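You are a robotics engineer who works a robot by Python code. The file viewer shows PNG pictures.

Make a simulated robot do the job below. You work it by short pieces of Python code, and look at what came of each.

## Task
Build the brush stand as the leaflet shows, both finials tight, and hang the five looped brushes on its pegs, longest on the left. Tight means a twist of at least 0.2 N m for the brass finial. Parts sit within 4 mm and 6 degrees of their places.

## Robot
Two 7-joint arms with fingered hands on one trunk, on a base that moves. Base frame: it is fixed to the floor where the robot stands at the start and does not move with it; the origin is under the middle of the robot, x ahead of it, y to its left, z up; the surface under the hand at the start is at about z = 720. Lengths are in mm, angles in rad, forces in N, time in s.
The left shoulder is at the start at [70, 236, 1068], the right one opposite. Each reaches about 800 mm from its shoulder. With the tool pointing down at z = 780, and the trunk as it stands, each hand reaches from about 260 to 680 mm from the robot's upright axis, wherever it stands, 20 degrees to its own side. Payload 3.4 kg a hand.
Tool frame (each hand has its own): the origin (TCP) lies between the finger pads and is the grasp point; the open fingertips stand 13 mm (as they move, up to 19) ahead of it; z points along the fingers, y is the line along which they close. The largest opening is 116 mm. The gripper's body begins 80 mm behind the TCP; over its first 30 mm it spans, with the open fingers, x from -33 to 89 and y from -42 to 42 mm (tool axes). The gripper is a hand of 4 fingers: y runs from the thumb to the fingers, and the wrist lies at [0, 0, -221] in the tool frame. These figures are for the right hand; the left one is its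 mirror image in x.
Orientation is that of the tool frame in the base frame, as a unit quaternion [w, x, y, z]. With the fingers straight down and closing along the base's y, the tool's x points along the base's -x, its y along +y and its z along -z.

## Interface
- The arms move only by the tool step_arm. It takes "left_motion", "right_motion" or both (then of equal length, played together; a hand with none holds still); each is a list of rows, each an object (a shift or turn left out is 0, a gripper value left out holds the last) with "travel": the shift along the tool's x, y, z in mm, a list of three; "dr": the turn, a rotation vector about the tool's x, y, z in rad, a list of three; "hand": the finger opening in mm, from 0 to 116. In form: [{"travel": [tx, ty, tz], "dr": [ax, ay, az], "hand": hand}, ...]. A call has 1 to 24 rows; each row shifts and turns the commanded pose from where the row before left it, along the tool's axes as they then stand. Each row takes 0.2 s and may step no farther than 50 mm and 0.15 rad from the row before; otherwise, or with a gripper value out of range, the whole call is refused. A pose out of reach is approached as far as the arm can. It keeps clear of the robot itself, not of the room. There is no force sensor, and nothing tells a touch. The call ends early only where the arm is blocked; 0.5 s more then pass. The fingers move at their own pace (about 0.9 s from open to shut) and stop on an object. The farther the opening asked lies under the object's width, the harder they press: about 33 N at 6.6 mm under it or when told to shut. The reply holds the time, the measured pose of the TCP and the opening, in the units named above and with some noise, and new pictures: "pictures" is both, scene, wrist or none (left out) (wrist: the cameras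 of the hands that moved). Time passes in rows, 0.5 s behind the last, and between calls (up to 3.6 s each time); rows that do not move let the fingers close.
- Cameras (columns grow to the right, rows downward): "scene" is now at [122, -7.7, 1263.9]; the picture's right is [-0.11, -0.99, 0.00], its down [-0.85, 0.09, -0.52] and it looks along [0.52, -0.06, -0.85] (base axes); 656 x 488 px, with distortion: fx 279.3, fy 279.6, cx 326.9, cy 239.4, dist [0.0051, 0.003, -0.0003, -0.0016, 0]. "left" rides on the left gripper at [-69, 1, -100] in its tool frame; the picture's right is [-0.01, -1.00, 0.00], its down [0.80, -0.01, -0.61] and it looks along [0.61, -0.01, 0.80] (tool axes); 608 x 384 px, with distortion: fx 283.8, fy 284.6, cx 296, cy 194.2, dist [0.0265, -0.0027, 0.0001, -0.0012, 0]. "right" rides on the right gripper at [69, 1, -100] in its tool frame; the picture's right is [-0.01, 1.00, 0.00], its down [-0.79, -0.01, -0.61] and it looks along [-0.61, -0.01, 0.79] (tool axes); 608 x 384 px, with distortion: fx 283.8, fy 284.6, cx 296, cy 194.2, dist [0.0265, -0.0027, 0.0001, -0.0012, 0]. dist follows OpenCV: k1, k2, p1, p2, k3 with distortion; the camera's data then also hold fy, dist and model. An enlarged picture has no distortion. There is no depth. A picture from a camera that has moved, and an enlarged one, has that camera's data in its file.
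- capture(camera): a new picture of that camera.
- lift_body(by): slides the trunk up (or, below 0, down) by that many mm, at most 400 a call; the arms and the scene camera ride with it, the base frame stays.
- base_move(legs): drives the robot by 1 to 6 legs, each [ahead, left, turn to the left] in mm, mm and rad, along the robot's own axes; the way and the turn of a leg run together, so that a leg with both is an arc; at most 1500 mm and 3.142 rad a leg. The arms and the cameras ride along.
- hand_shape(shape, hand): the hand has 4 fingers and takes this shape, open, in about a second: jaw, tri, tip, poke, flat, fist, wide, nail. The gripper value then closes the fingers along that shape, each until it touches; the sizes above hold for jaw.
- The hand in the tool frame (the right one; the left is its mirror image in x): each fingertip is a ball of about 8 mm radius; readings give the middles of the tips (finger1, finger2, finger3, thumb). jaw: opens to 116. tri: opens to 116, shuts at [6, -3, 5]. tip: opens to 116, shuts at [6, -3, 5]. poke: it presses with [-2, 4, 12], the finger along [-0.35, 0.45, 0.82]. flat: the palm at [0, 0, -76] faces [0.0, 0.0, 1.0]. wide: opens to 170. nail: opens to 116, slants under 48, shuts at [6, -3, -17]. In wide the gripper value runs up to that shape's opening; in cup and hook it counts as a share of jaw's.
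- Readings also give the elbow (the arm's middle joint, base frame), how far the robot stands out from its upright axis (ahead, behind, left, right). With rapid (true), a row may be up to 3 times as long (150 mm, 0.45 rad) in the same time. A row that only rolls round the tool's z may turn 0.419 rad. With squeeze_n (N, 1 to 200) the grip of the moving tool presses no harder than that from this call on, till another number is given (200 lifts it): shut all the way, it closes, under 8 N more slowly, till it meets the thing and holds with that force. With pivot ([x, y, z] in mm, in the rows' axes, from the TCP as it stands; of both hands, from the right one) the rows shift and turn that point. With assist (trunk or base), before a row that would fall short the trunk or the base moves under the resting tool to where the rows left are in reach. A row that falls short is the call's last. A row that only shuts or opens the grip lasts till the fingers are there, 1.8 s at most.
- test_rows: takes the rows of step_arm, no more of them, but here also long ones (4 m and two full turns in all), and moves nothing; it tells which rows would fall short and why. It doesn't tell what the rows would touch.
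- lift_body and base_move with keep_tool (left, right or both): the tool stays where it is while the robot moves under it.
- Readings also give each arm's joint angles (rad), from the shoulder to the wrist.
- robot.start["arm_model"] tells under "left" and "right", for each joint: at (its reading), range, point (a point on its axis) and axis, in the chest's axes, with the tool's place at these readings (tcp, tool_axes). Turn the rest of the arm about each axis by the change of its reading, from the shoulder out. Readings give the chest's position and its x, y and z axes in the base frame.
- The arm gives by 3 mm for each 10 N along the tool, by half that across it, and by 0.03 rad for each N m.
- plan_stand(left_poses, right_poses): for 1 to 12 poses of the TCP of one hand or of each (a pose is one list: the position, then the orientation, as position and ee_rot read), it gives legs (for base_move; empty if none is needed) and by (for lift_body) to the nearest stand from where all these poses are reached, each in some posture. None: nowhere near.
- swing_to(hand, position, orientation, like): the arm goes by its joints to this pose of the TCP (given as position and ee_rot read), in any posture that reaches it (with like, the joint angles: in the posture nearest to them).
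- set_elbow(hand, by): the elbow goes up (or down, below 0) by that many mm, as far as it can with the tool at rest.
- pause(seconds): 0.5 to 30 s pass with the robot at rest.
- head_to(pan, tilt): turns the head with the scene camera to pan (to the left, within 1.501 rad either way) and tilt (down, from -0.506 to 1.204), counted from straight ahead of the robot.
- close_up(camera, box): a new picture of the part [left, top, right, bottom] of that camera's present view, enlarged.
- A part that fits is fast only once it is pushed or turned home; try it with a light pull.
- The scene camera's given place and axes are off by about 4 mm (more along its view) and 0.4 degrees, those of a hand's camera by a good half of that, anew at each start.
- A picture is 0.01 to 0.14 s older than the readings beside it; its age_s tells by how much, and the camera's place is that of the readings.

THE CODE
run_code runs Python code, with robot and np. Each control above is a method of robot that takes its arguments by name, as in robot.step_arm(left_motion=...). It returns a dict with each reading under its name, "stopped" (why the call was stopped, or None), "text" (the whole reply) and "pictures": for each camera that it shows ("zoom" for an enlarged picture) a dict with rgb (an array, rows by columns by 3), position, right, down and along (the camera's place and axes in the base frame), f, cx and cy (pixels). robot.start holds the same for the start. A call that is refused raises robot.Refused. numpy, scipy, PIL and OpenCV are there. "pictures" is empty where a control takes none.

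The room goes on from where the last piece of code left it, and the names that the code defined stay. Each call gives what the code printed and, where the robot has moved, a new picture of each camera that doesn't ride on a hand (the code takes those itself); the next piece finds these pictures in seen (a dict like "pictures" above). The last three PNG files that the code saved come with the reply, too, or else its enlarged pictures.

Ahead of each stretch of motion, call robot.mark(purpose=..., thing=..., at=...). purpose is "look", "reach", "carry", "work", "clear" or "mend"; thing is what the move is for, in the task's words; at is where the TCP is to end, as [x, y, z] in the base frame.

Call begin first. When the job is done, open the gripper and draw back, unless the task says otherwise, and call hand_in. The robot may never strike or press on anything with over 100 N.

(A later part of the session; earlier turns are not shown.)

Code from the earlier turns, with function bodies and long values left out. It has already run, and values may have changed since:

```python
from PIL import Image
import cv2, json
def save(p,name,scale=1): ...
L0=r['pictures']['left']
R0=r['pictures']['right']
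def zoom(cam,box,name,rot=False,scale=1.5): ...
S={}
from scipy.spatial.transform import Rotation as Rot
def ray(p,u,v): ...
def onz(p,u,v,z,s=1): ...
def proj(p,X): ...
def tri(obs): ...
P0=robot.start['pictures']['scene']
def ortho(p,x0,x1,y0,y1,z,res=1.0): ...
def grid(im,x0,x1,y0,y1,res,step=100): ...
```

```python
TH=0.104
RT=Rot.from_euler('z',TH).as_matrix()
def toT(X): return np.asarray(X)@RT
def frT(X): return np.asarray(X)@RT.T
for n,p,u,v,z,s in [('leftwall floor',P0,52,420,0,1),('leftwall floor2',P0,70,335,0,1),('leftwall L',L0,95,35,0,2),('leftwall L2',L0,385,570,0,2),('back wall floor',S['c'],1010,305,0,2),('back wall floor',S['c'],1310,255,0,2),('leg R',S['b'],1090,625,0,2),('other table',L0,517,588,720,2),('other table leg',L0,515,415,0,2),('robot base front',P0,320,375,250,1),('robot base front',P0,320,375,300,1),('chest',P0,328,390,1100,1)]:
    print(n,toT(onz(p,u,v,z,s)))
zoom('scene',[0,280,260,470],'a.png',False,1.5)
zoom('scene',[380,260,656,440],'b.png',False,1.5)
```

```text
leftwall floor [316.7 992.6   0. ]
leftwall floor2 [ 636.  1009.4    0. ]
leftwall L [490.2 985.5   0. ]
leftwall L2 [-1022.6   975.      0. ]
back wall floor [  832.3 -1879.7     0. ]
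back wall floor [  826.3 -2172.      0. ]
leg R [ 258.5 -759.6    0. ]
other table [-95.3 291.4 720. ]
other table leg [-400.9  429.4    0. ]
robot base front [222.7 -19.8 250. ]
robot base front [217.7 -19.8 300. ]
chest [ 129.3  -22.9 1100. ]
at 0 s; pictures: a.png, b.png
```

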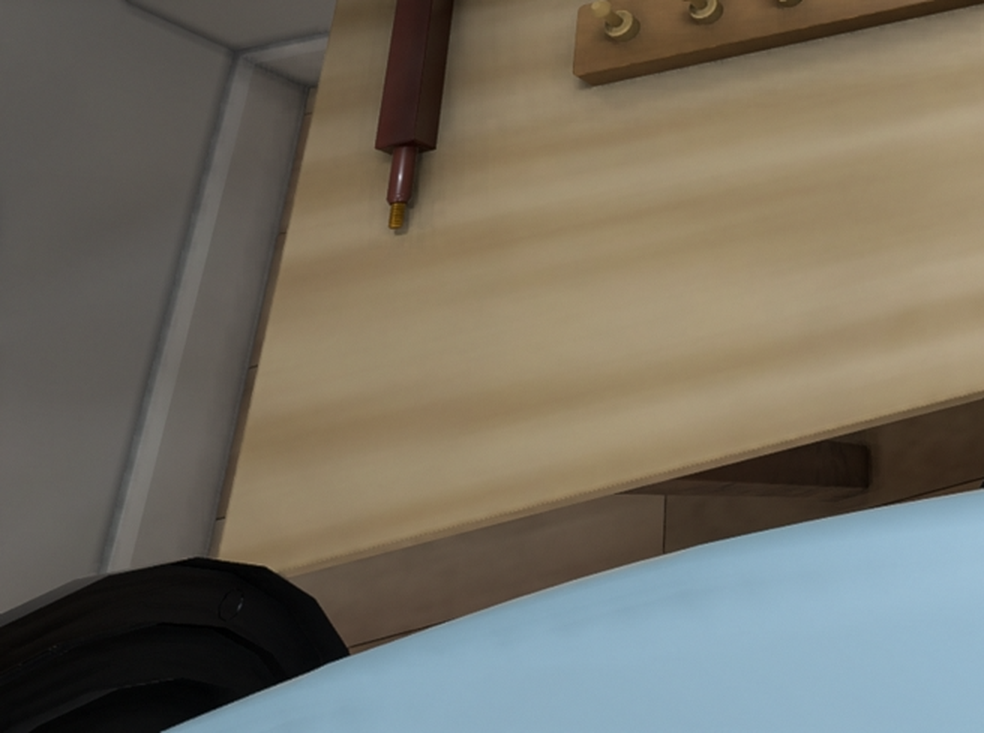

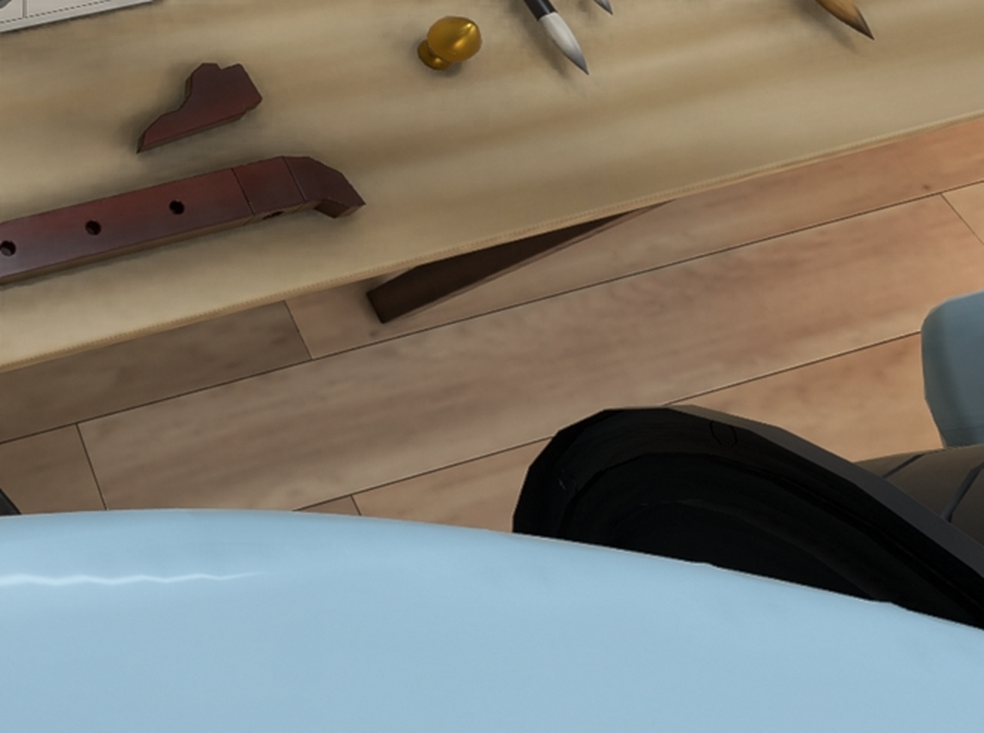

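```python
LOG=[]
def upd(r):
    global ST
    ST=r
    if r.get('stopped'): print('STOPPED:',r['stopped'])
    return r
ST=robot.start
def leg_to(xT,yT,h=TH):
    c=np.array(ST['chest position']); ax=np.array(ST['chest axes'])[0]; h0=np.arctan2(ax[1],ax[0])
    p=frT([xT,yT,0])[:2]; d=p-np.array(ST['robot x, y, heading'][:2]); dh=h-h0
    a=-(h0+dh/2); v=np.array([[np.cos(a),-np.sin(a)],[np.sin(a),np.cos(a)]])@d/np.sinc(dh/2/np.pi)
    return [float(v[0]),float(v[1]),float(dh)]
robot.mark(purpose='look',thing='base and parts behind the leaflet',at=[562,-222,1247])
upd(robot.lift_body(by=250))
lg=leg_to(170,-90); print(lg)
r=upd(robot.base_move(legs=[lg])); print(r['text'])
```

```text
[173.31853734999888, -83.1197722317045, 0.104]
time: 6.1
left_position: [602.6, 163.0, 1295.4]
left_ee_rot: [0.001, -0.055, 0.998, 0.001]
left_finger_gap: 115.9
left_shape: jaw
left_fingertips: [[-19.0, 66.7, 5.3], [19.2, 65.5, 5.7], [17.7, -65.1, 4.8], [-18.6, -66.2, 4.9]]
left_joint angles: [1.82, 0.759, -1.269, 1.684, -1.316, 2.011, -0.56]
left_elbow: [412.1, 359.9, 1382.8]
right_position: [561.9, -220.7, 1247.4]
right_ee_rot: [-0.001, -0.055, 0.998, 0.0]
right_finger_gap: 115.9
right_shape: jaw
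right_fingertips: [[19.7, 66.3, 4.9], [-18.8, 65.7, 5.1], [-19.3, -66.0, 4.7], [18.8, -65.9, 4.8]]
right_joint angles: [1.566, 0.922, -1.044, 2.126, -1.279, 2.011, 2.84]
right_elbow: [478.9, -480.5, 1333.8]
trunk travel left (down, up): [-826.0, 114.0]
robot x, y, heading: [179.6, -74.8, 0.112]
stands out: [544.0, 263.0, 477.0, 510.0]
chest position: [181.2, -74.6, 1320.3]
chest axes: [[0.9938, 0.1109, -0.0017], [-0.1109, 0.9938, -0.0002], [0.0017, 0.0004, 1.0]]
head pan, tilt: [-0.11, 1.019]
at 6 s; pictures: scene
```

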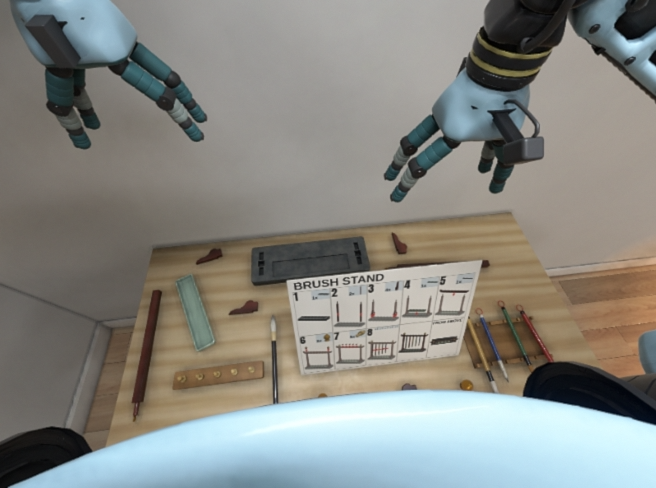

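```python
P1=seen['scene']
S1={}
S1['base']=zoom('scene',[245,205,375,300],'a.png',False,2)
S1['post']=zoom('scene',[370,210,500,305],'b.png',False,2)
S1['leaf']=zoom('scene',[400,255,500,365],'c.png',False,2)
L1=robot.capture(camera='left')['pictures']['left']; R1=robot.capture(camera='right')['pictures']['right']
print(P1['position'],toT(P1['position']))
```

```text
[ 299.9  -68.5 1514.8] [ 291.2  -99.3 1514.8]
at 6 s; pictures: a.png, b.png, c.png
```

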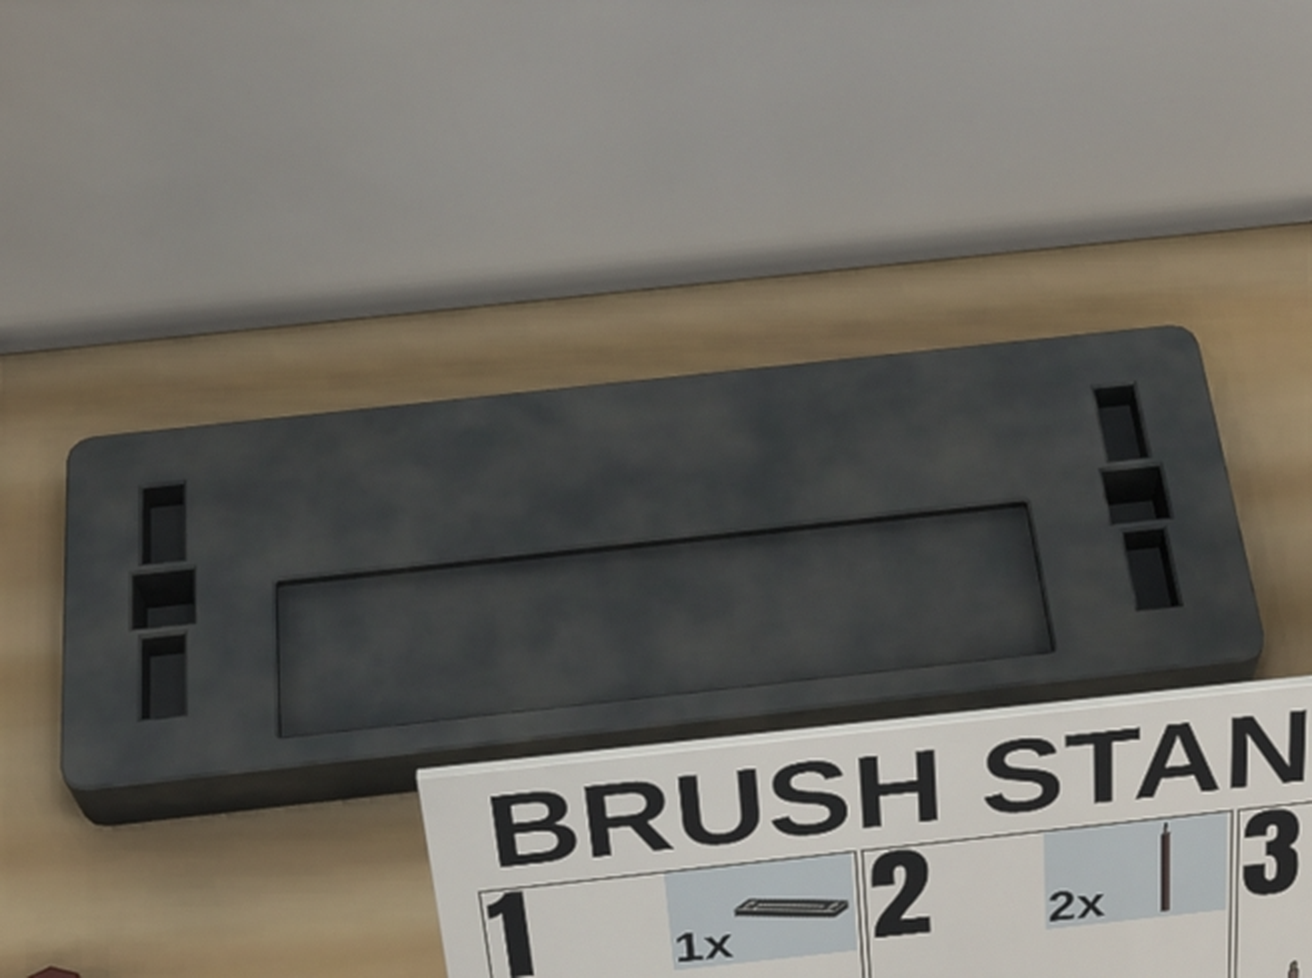

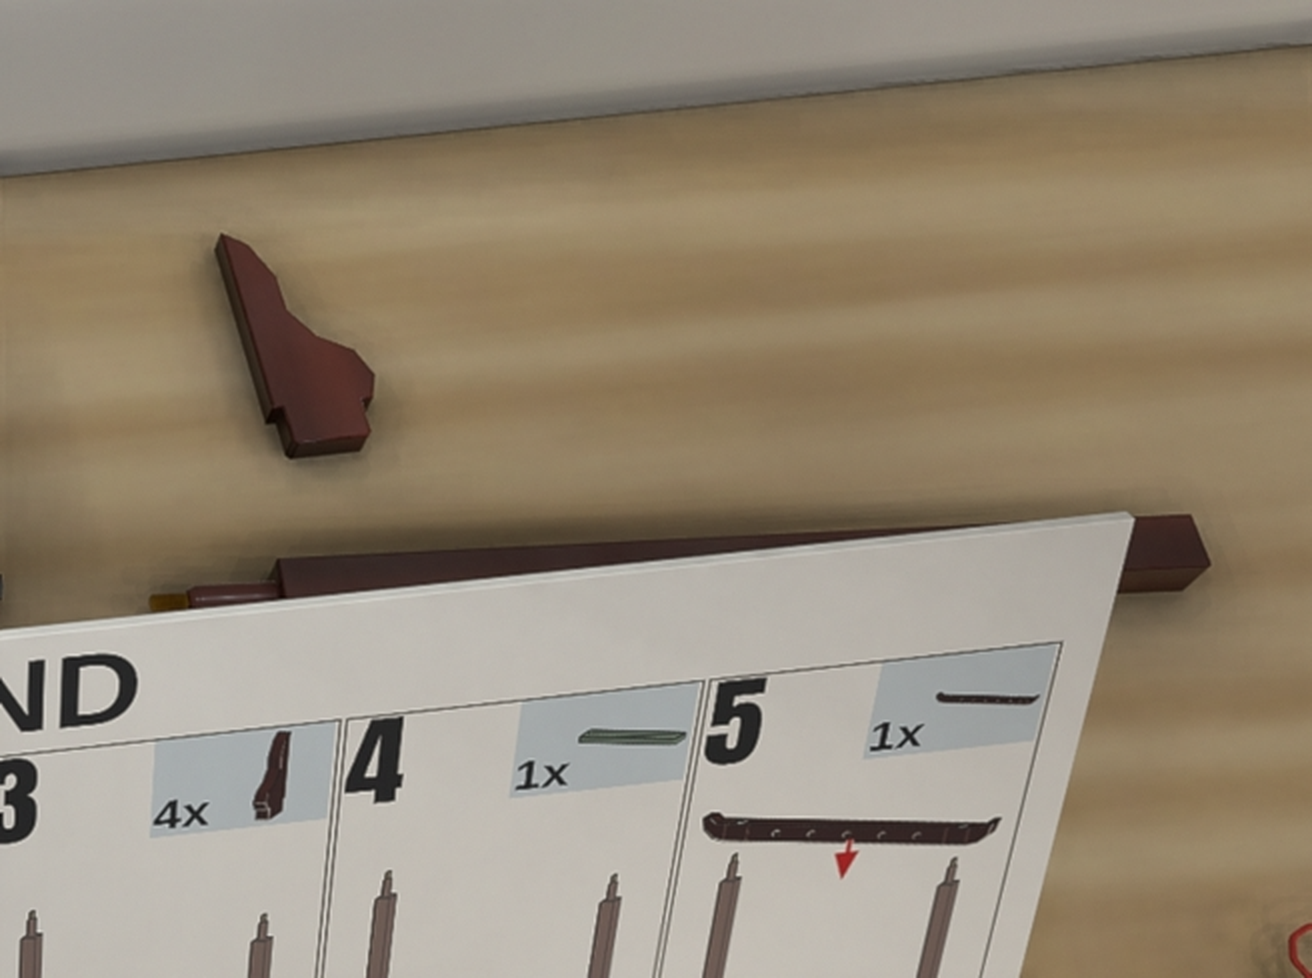

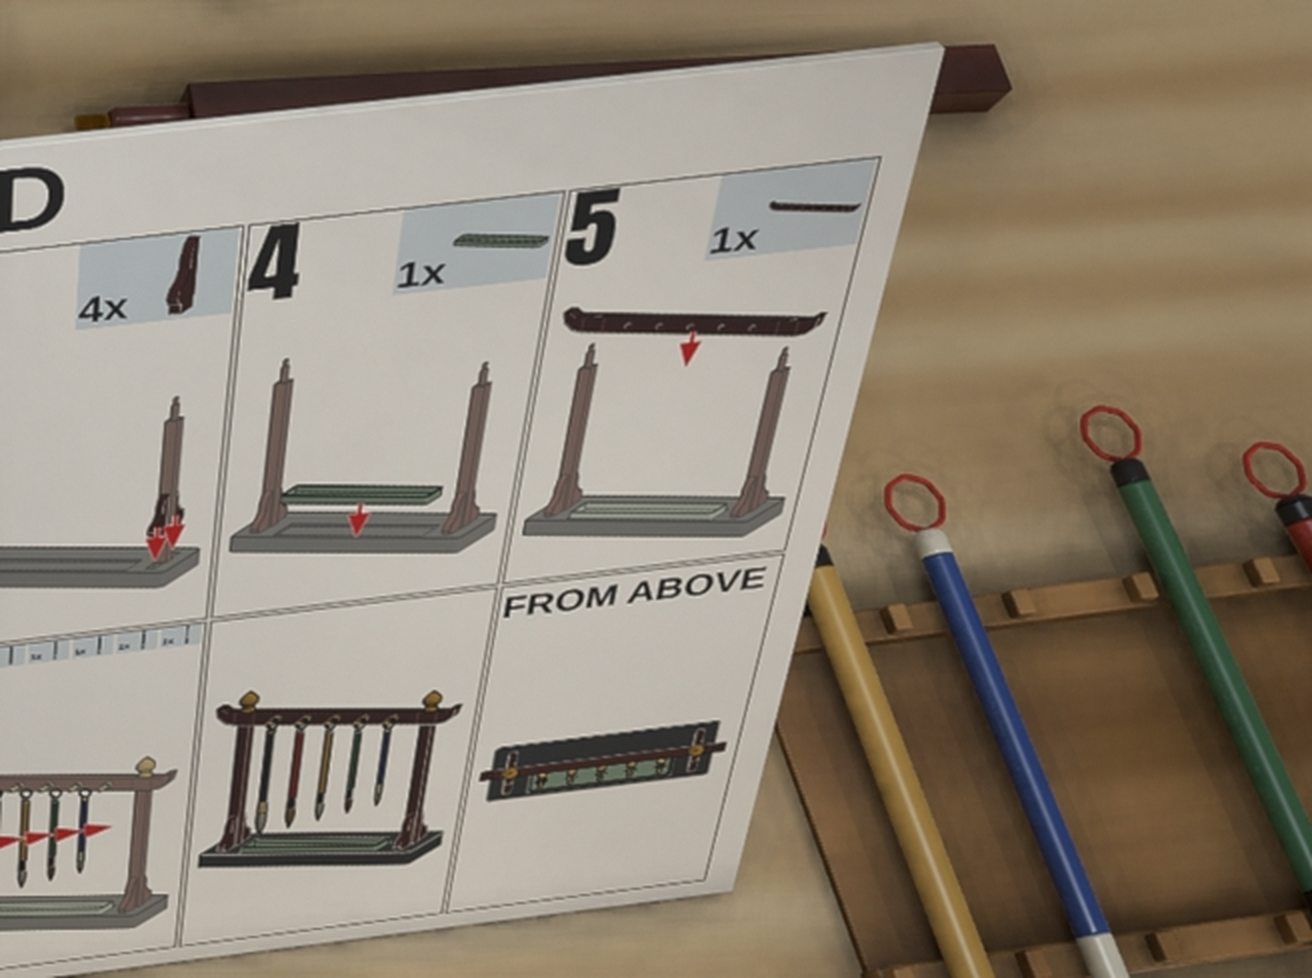

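```python
save(L1,'a.png',2); save(R1,'b.png',2)
```

```text
at 6 s; pictures: a.png, b.png
```

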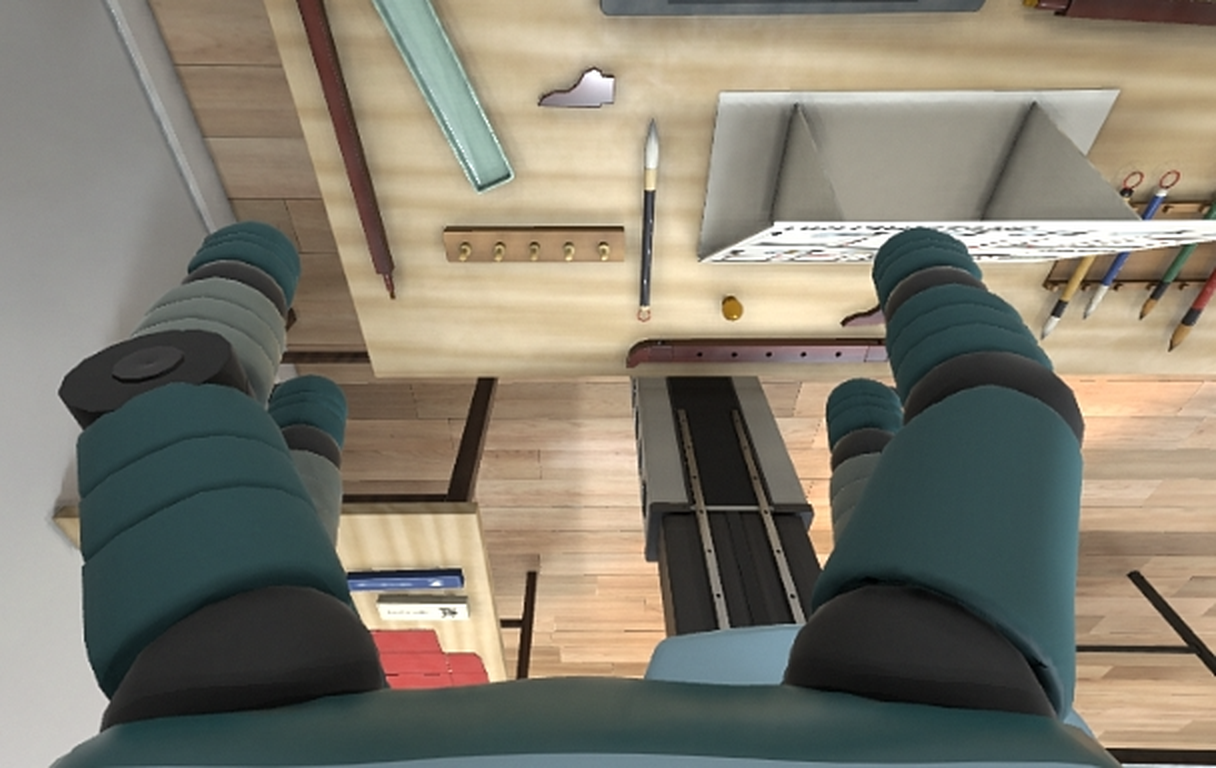

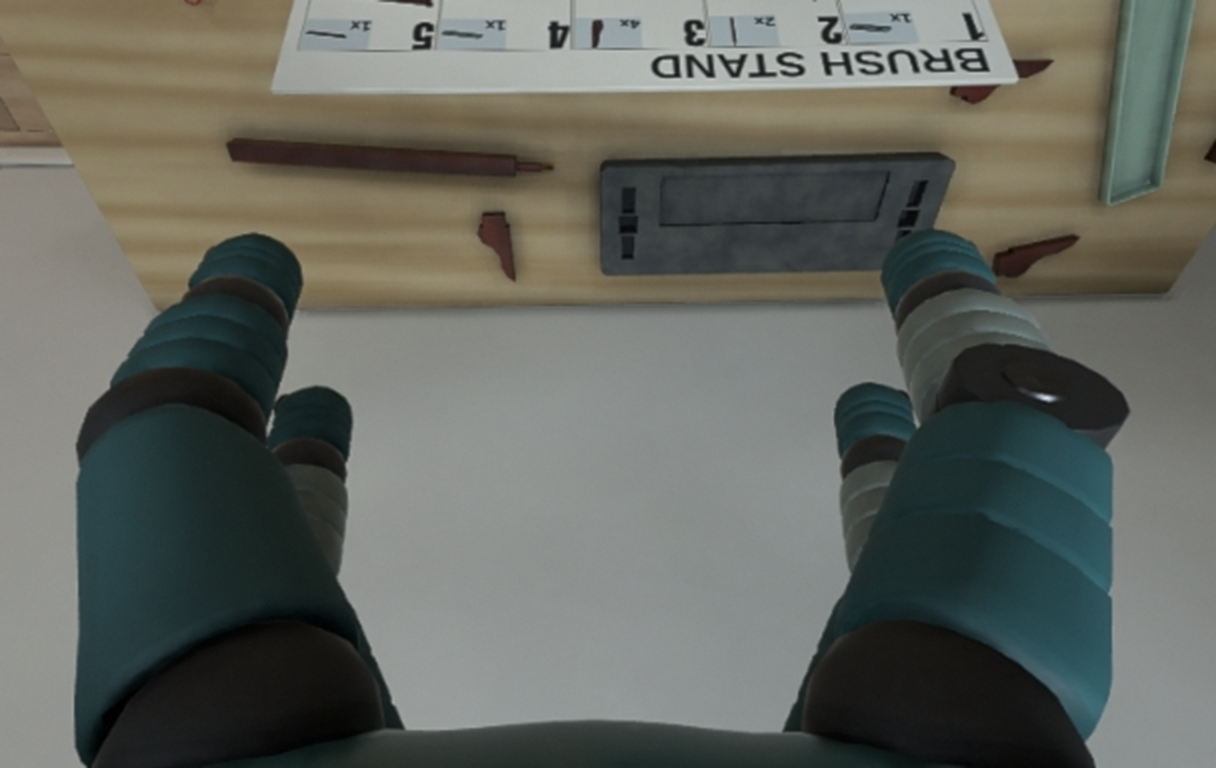

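```python
Z={}
Z['R1base']=zoom('right',[290,60,490,160],'a.png',False,2)
Z['R1post']=zoom('right',[105,50,295,160],'b.png',False,2)
Z['R1left']=zoom('right',[450,10,608,160],'c.png',False,2)
```

```text
at 6 s; pictures: a.png, b.png, c.png
```

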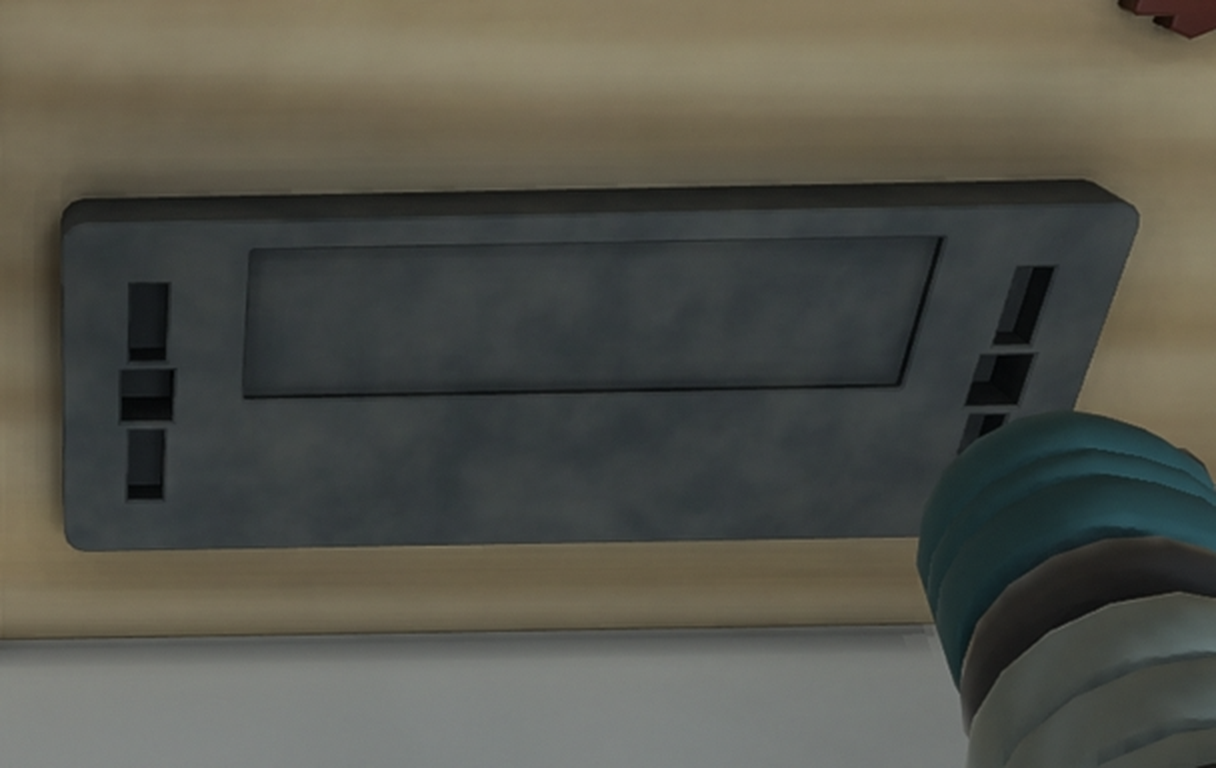

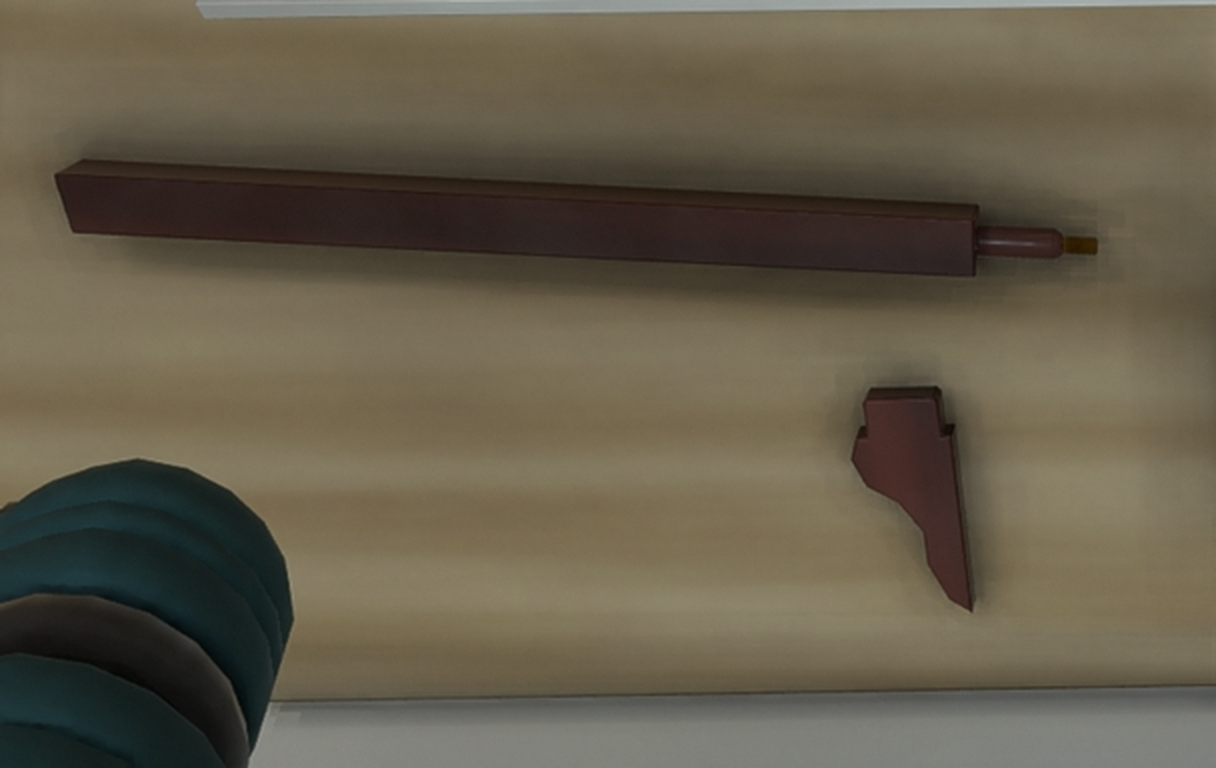

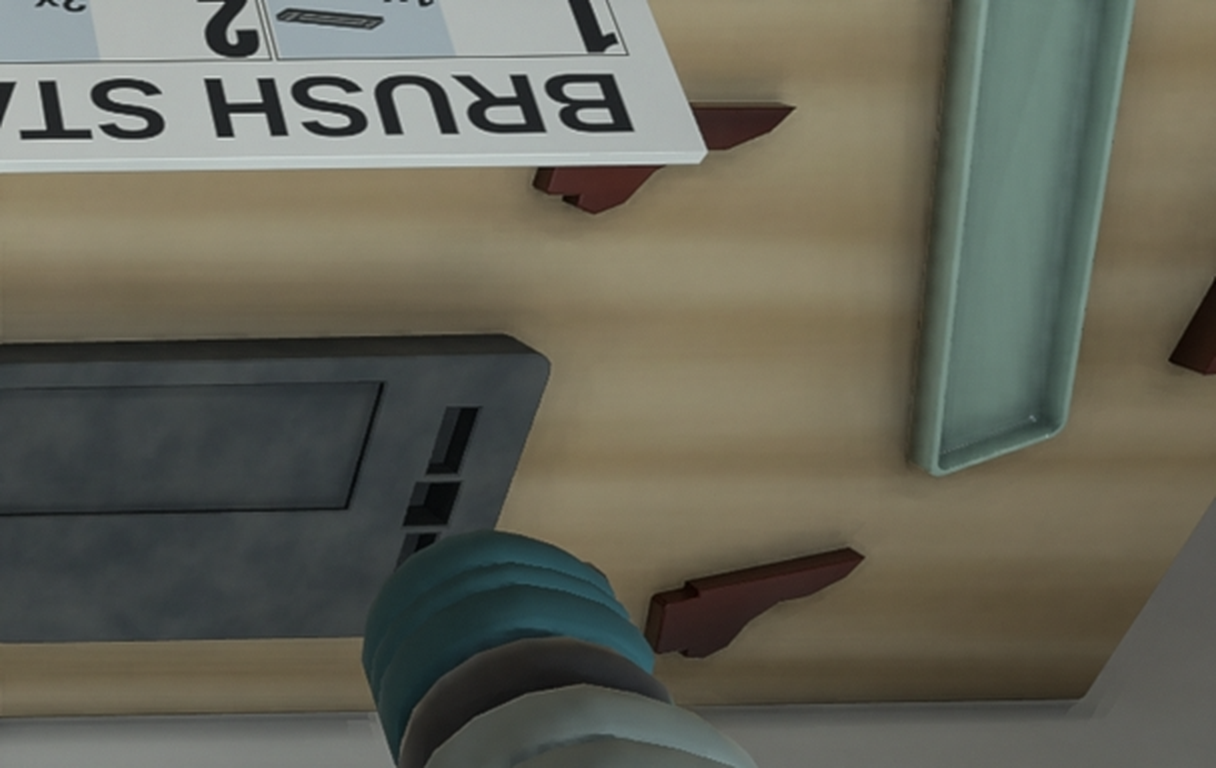

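```python
Z['L1a']=zoom('left',[180,20,380,150],'a.png',False,2)
Z['L1b']=zoom('left',[290,110,450,200],'b.png',False,2)
Z['S1left']=zoom('scene',[110,240,320,425],'c.png',False,2)
```

```text
at 6 s; pictures: a.png, b.png, c.png
```

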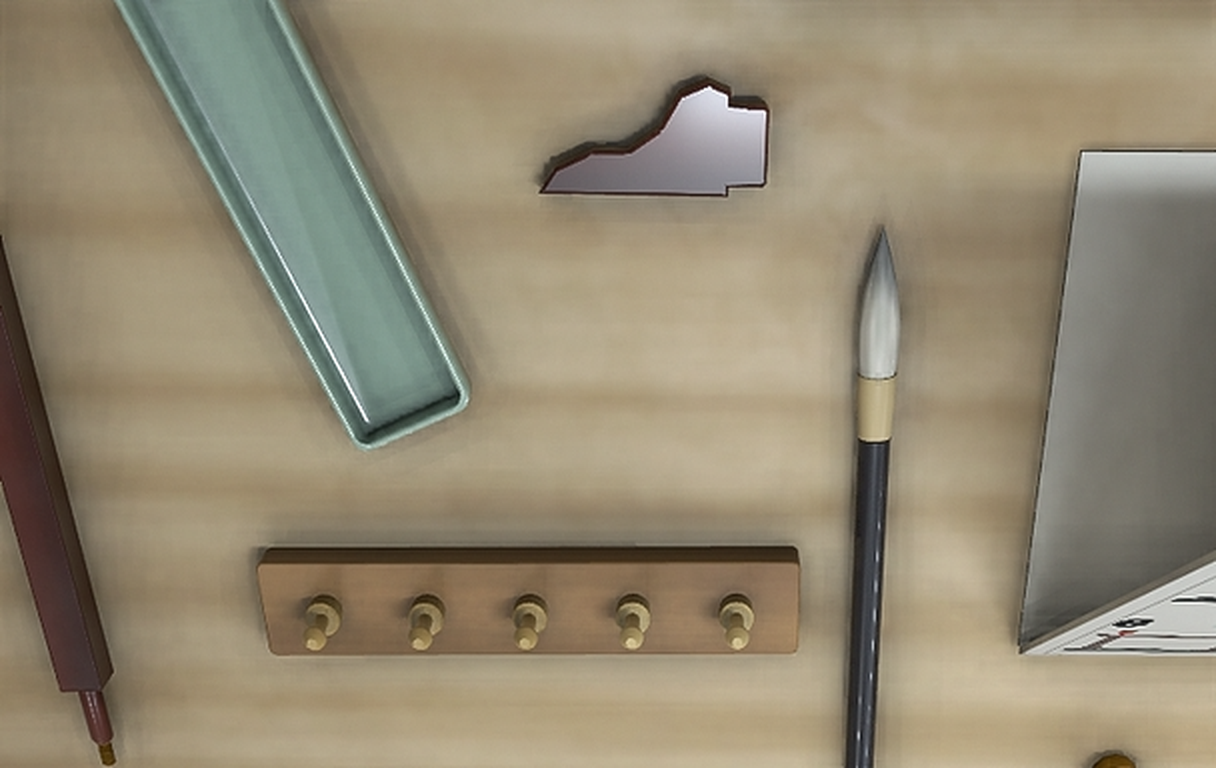

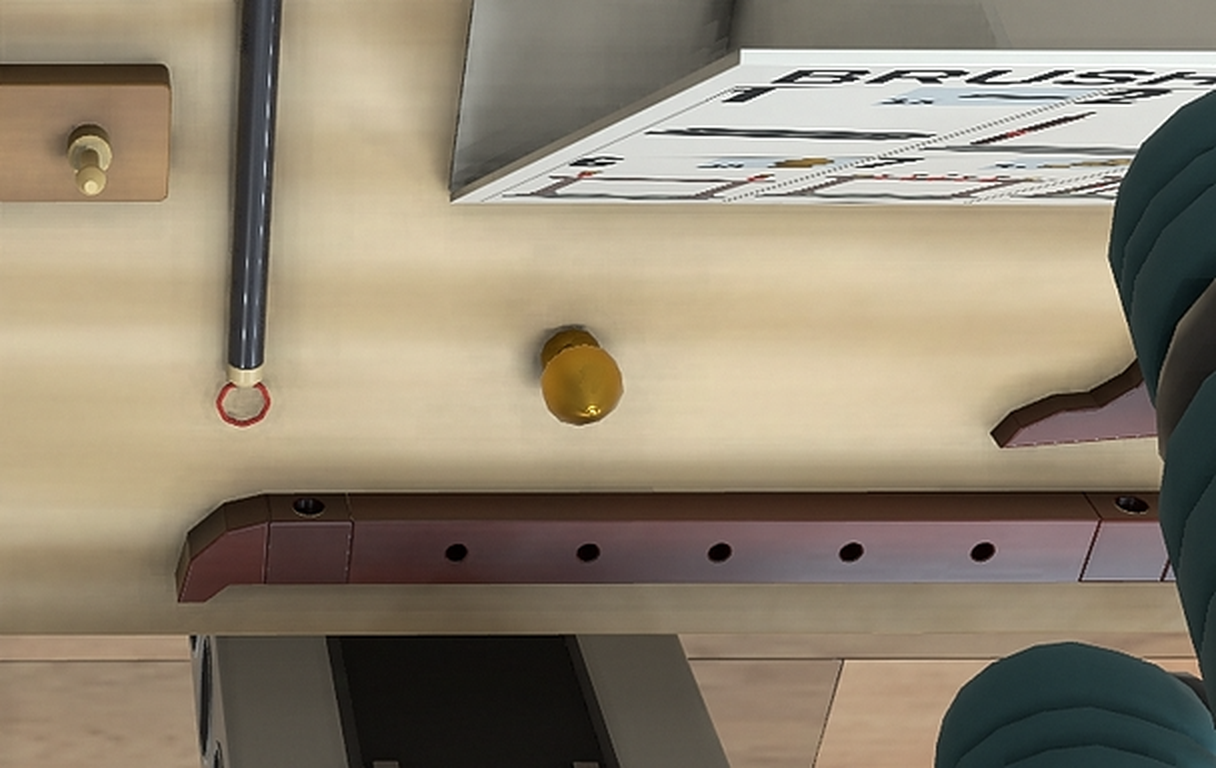

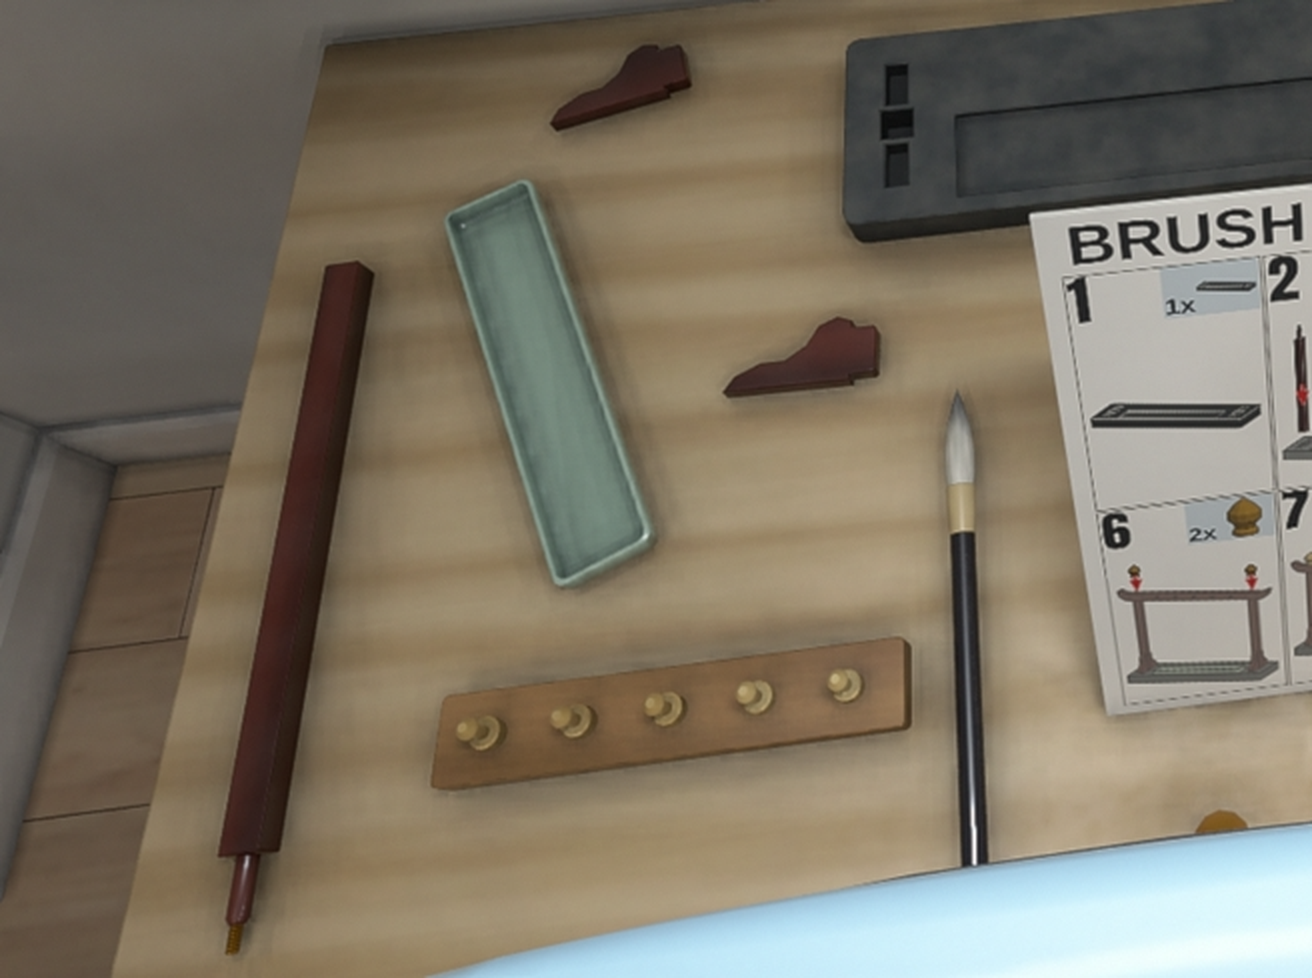

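```python
from scipy.optimize import least_squares
import copy
def tag(p,cam,stand): p['cam']=cam; p['stand']=stand; return p
for p in [P0]+list(S.values()): tag(p,'scene',0)
tag(L0,'left',0); tag(R0,'right',0)
for p in [P1]+list(S1.values())+[Z['S1left']]: tag(p,'scene',1)
for p in [L1,Z['L1a'],Z['L1b']]: tag(p,'left',1)
for p in [R1,Z['R1base'],Z['R1post'],Z['R1left']]: tag(p,'right',1)
OBS={}
def ob(n,*l):
    for p,u,v in l: OBS.setdefault(n,[]).append((p,(u+.5)/2-.5,(v+.5)/2-.5))
sa,sb,sc=S['a'],S['b'],S['c']; b1,p1=S1['base'],S1['post']; rb,rp,rl=Z['R1base'],Z['R1post'],Z['R1left']; la,lb,sl=Z['L1a'],Z['L1b'],Z['S1left']
ob('holeL',(b1,164,599),(rb,1000,379),(sa,944,175))
ob('holeR',(b1,1135.5,493),(rb,147,395))
ob('recBL',(b1,276,582),(rb,901,386),(sa,1022,160))
ob('recBR',(b1,1028,502),(rb,243,398))
ob('recFR',(b1,1056,652),(rb,248,249))
ob('recFL',(b1,278,738),(rb,946,236),(sa,1033,243))
ob('btip',(sa,1061,467),(la,883,225),(sl,958,388),(sb,45,47))
ob('bloop',(sb,129,522),(lb,243,403),(L0,752,295))
for i,(a,b) in enumerate(zip([(355,603),(476,574),(593,546),(708,519),(821,491)],[(456,552),(588,552),(720,552),(851,551),(983,551)])): ob('rh%d'%i,(sb,*a),(lb,*b))
ob('rh0',(L0,847,351)); ob('rh4',(L0,1089,328))
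ob('leafTL',(b1,417,772),(rl,708,153),(lb,741,65))
ob('leafTR',(p1,1135,517),(rp,196,2))
ob('leafBL',(sb,250,323),(lb,452,203),(sl,1108,716),(R0,904,119))
ob('br2',(sa,743,495),(la,540,193),(sl,723,393),(rl,796,107))
ob('br1',(sa,475,229),(sl,551,123),(rl,865,557))
ob('br4',(p1,221,234),(rp,973,611))
ob('br3',(sb,769,415),(lb,1001,447))
ob('p2bf',(p1,1211,564),(rp,55,175)); ob('p2bb',(p1,1191,515),(rp,73,232)); ob('p2sb',(p1,285,560),(rp,975,276))
ob('p1sl',(sl,219,856),(la,61,691)); ob('p1sr',(sl,263,852),(la,106,689)); ob('p1tip',(sl,232,952),(la,109,764))
ob('p1bl',(sl,326,265),(sa,175,401)); ob('p1br',(sl,358,262),(sa,221,393))
for i,(a,b,c) in enumerate(zip([(420,868),(554,841),(685,813),(815,787),(940,761)],[(316,638),(421,637),(526,637),(632,637),(737,636)],[(467,729),(561,716),(654,705),(747,693),(838,682)])): ob('peg%d'%i,(sa,*a),(la,*b),(sl,*c))
CAL={'scene':np.zeros(6),'left':np.zeros(6),'right':np.zeros(6)}
def corr(p,cal=None,st=None):
    c=(cal or CAL)[p['cam']]; q=dict(p)
    R=np.stack([p['right'],p['down'],p['along']],1)
    U,_,Vt=np.linalg.svd(R); R=U@Vt
    pos=p['position']+R@c[:3]; R=R@Rot.from_rotvec(c[3:]/1000).as_matrix()
    if st is not None:
        Rz=Rot.from_euler('z',st[2]/1000).as_matrix(); pos=Rz@pos+np.array([st[0],st[1],0]); R=Rz@R
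    q['position']=pos; q['right'],q['down'],q['along']=R.T; return q
def BA(standsig=3):
    names=list(OBS); X0=[tri([(corr(p),u,v,1) for p,u,v in OBS[n]])[0] for n in names]
    x0=np.concatenate([CAL['scene'],CAL['left'],CAL['right'],np.zeros(3),np.ravel(X0)])
    sig=np.array([3,3,5,6,6,6]+[2,2,2.5,3.5,3.5,3.5]*2+[standsig]*3)
    def f(x,det=False):
        cal={'scene':x[:6],'left':x[6:12],'right':x[12:18]}; X=x[21:].reshape(-1,3); res=[]; cache={}
        for n,P in zip(names,X):
            for p,u,v in OBS[n]:
                if id(p) not in cache: cache[id(p)]=corr(p,cal,x[18:21] if p['stand']==1 else None)
                e=(proj(cache[id(p)],P)[0]-[u,v]); s=np.hypot(0.7,p['f']*0.0003)
                res+=list(e/s)
                if det and np.abs(e/s).max()>2: print(n,p['cam'],p['stand'],e)
        return np.concatenate([res,x[:21]/sig])
    s=least_squares(f,x0,loss='soft_l1'); f(s.x,True)
    cov=np.linalg.inv(s.jac.T@s.jac); sd=np.sqrt(np.diag(cov))
    print('rms',np.sqrt(np.mean(s.fun**2)))
    for i,k in enumerate(['scene','left','right']): print(k,s.x[6*i:6*i+6],sd[6*i:6*i+6])
    print('stand',s.x[18:21],sd[18:21])
    return s.x,dict(zip(names,s.x[21:].reshape(-1,3)))
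x,PT=BA()
for n in PT: print(n,toT(PT[n]))
```

```text
br3 scene 0 [ 2.  -0.4]
rms 0.4415817217641803
scene [-2.  -1.6 -4.8 -1.   3.   0.2] [1.9 1.9 2.3 2.8 2.7 2.4]
left [1.5 0.8 0.1 0.2 1.1 0.4] [2.  1.9 1.8 2.5 2.5 2.7]
right [ 0.4 -0.5  2.3 -0.9  1.4 -0. ] [1.7 1.6 2.2 2.6 2.6 2.4]
stand [1.9 0.  0.4] [1.1 0.9 1.2]
holeL [696.3  61.2 747.8]
holeR [ 702.6 -239.2  747.1]
recBL [698.9  27.2 747.4]
recBR [ 703.3 -205.3  747.1]
recFR [ 652.2 -206.9  744.9]
recFL [647.1  26.8 747.6]
btip [544.9  30.5 723.6]
bloop [298.7  22.8 722.7]
rh0 [244.6 -58.6 735.4]
rh1 [ 245.4 -107.1  735.3]
rh2 [ 246.2 -155.3  735.3]
rh3 [ 246.9 -203.7  734.6]
rh4 [ 247.9 -252.1  734.7]
leafTL [527.2 -39.4 984.9]
leafTR [ 531.1 -459.6  985.7]
leafBL [376.2 -41.5 722.6]
br2 [554.2 155.5 728.4]
br1 [728.1 270.3 728.3]
br4 [ 778.5 -370.1  730.5]
br3 [ 286.1 -250.3  724.4]
p2bf [ 623.5 -644.4  738.6]
p2bb [ 641.4 -646.5  736.4]
p2sb [ 652.9 -358.3  742.6]
p1sl [358.9 366.  734.8]
p1sr [358.7 347.9 731.9]
p1tip [320.4 355.  727.6]
p1bl [648.4 381.1 732.7]
p1br [648.  362.8 733.6]
peg0 [396.8 249.4 761.7]
peg1 [397.8 207.3 761.1]
peg2 [398.6 165.1 761.5]
peg3 [399.3 122.6 761.2]
peg4 [400.1  80.7 761. ]
at 6 s; pictures: none, as the robot has not moved
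```

```python
np.set_printoptions(precision=4,suppress=True,linewidth=170)
for cam in ['scene','left','right']:
    for i in range(3):
        r=robot.capture(camera=cam); p=r['pictures'][cam]; print(cam,p['position'],p['along'],p['right'])
print(r.keys())
for p in [P1,b1,p1,sl,L1,la,lb,R1,rb,rp,rl]: print(p['cam'],p['position'],p['along'],p['f'],p['cx'],p['cy'],p['rgb'].shape)
np.set_printoptions(precision=1,suppress=True,linewidth=170)
```

```text
scene [ 299.9  -68.5 1514.8] [ 0.5229  0.0008 -0.8524] [ 0.002  -1.      0.0004]
scene [ 299.9  -68.5 1514.8] [ 0.5229  0.0008 -0.8524] [ 0.002  -1.      0.0004]
scene [ 299.9  -68.5 1514.8] [ 0.5229  0.0008 -0.8524] [ 0.002  -1.      0.0004]
left [ 671.3  171.9 1395.7] [-0.6029 -0.0725 -0.7946] [ 0.1199 -0.9928 -0.0004]
left [ 671.3  171.9 1395.7] [-0.6029 -0.0725 -0.7946] [ 0.1199 -0.9928 -0.0004]
left [ 671.3  171.9 1395.7] [-0.6029 -0.0725 -0.7946] [ 0.1199 -0.9928 -0.0004]
right [ 491.1 -229.2 1348.3] [ 0.6039  0.0612 -0.7946] [-0.1019  0.9948 -0.0008]
right [ 491.1 -229.2 1348.3] [ 0.6039  0.0612 -0.7946] [-0.1019  0.9948 -0.0008]
right [ 491.1 -229.2 1348.3] [ 0.6039  0.0612 -0.7946] [-0.1019  0.9948 -0.0008]
dict_keys(['stopped', 'text', 'taken', 'pictures'])
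scene [ 299.9  -68.5 1514.8] [ 0.5229  0.0008 -0.8524] 279.3 326.9 239.4 (488, 656, 3)
scene [ 299.9  -68.5 1514.8] [ 0.5229  0.0008 -0.8524] 1411.3 412.7 178.1 (489, 656, 3)
scene [ 299.9  -68.5 1514.8] [ 0.5229  0.0008 -0.8524] 1408.6 -217.6 153.2 (489, 656, 3)
scene [ 299.9  -68.5 1514.8] [ 0.5229  0.0008 -0.8524] 740.5 622.1 -1.6 (489, 656, 3)
left [ 671.3  171.9 1395.7] [-0.6029 -0.0725 -0.7946] 283.8 296.0 194.2 (384, 608, 3)
left [ 671.3  171.9 1395.7] [-0.6029 -0.0725 -0.7946] 849.6 350.9 515.2 (384, 608, 3)
left [ 671.3  171.9 1395.7] [-0.6029 -0.0725 -0.7946] 1083.9 22.8 340.9 (384, 608, 3)
right [ 491.1 -229.2 1348.3] [ 0.6039  0.0612 -0.7946] 283.8 296.0 194.2 (384, 608, 3)
right [ 491.1 -229.2 1348.3] [ 0.6039  0.0612 -0.7946] 870.6 18.3 447.7 (384, 608, 3)
right [ 491.1 -229.2 1348.3] [ 0.6039  0.0612 -0.7946] 920.2 610.8 478.2 (384, 608, 3)
right [ 491.1 -229.2 1348.3] [ 0.6039  0.0612 -0.7946] 738.6 -192.5 470.7 (384, 608, 3)
at 6 s; pictures: none, as the robot has not moved
```

```python
CAL={'scene':x[:6].copy(),'left':x[6:12].copy(),'right':x[12:18].copy()}
def orthoF(p,O,ex,ey,a0,a1,b0,b1,res,step=10,name=None,gain=1.0):
    # picture right = ex, picture up = ey
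    q=corr(p); a=np.arange(a0,a1,res); b=np.arange(b1,b0,-res); A,B=np.meshgrid(a,b)
    P=np.asarray(O)+A.reshape(-1,1)*np.asarray(ex)+B.reshape(-1,1)*np.asarray(ey)
    uv=proj(q,P).astype(np.float32)
    im=cv2.remap(p['rgb'].astype(np.uint8),uv[:,0].reshape(A.shape),uv[:,1].reshape(A.shape),cv2.INTER_CUBIC)
    im=np.clip(im.astype(float)*gain,0,255).astype(np.uint8)
    if step:
        ov=im.copy()
        for v in np.arange(np.ceil(a0/step)*step,a1,step):
            c=int(round((v-a0)/res)); cv2.line(ov,(c,0),(c,im.shape[0]),(0,255,255),1); cv2.putText(im,'%g'%v,(c+2,12),0,.4,(255,255,0),1); cv2.putText(ov,'%g'%v,(c+2,12),0,.4,(255,255,0),1)
        for v in np.arange(np.ceil(b0/step)*step,b1,step):
            r=int(round((b1-v)/res)); cv2.line(ov,(0,r),(im.shape[1],r),(0,255,255),1); cv2.putText(im,'%g'%v,(2,r-2),0,.4,(255,255,0),1); cv2.putText(ov,'%g'%v,(2,r-2),0,.4,(255,255,0),1)
        im=cv2.addWeighted(im,.7,ov,.3,0)
    if name: Image.fromarray(im).save(name)
    return im
def unit(v): v=np.asarray(v,float); return v/np.linalg.norm(v)
ey=unit((PT['holeL']-PT['holeR'])*[1,1,0]); ex=np.cross(ey,[0,0,1]); O=(PT['holeL']+PT['holeR'])/2
print(np.arctan2(ex[1],ex[0]),O)
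i1=orthoF(b1,O+[-1.9,0,0],-ey,ex,-190,-100,-70,70,0.16,gain=2); i2=orthoF(rb,O+[-1.9,0,0],-ey,ex,100,190,-70,70,0.16,gain=2)
Image.fromarray(np.hstack([i1,i2])).save('a.png')
o=PT['br2']+[-1.9,0,0]; q=corr(la); e=unit(onz(q,727,196,o[2],2)-onz(q,540,193,o[2],2))
orthoF(la,o,e,np.cross([0,0,1],e),-10,90,-10,45,0.1,name='b.png')
for n,p,u,v in [('floor',sl,117,463),('floor',sl,228,454),('floor',sc,1010,305),('floor',sc,1310,255)]: print(n,toT(onz(corr(p),u,v,0,2)))
for zz in (60,80,100):
  print(zz,[toT(onz(corr(p),u,v,zz,2)) for p,u,v in [(sl,45,428),(sl,238,404),(sc,945,245),(sc,1310,172),(R1,5,148),(R1,60,147)]])
print('floor R1',toT(onz(corr(R1),30,143,0,2)))
for p,u,v in [(rp,300,700),(rp,1200,686),(b1,10,353),(b1,1300,223),(rb,10,638),(rb,900,626)]: print('table back',toT(onz(corr(p),u,v,718,2)))
zoom('right',[0,50,60,100],'c.png',True,1.5)
```

```text
0.12485843027943287 [704.9 -15.9 747.4]
floor [783.8 988.6   0. ]
floor [781.5 879.9   0. ]
floor [  831.  -1893.3     0. ]
floor [  824.8 -2188.6     0. ]
60 [array([ 806.4, 1025.5,   60. ]), array([811.3, 843.8,  60. ]), array([  864.5, -1799.1,    60. ]), array([  870.5, -2161.4,    60. ]), array([  810.8, -1514.7,    60. ]), array([  807.2, -1401.1,    60. ])]
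80 [array([ 799.3, 1010.1,   80. ]), array([804.2, 830.9,  80. ]), array([  852.2, -1769.6,    80. ]), array([  858.1, -2126. ,    80. ]), array([  805.5, -1495.5,    80. ]), array([  801.9, -1383.6,    80. ])]
100 [array([792.2, 994.7, 100. ]), array([797.1, 818. , 100. ]), array([  839.9, -1740.2,   100. ]), array([  845.7, -2090.5,   100. ]), array([  800.1, -1476.2,   100. ]), array([  796.6, -1366.2,   100. ])]
floor R1 [  815.7 -1512.7     0. ]
table back [ 820.4 -636.7  718. ]
table back [ 814.6 -287.2  718. ]
table back [807.2 119.9 718. ]
table back [ 815.  -317.7  718. ]
table back [ 813.9 -289.7  718. ]
table back [808.8  71.8 718. ]
at 6 s; pictures: a.png, b.png, c.png
```

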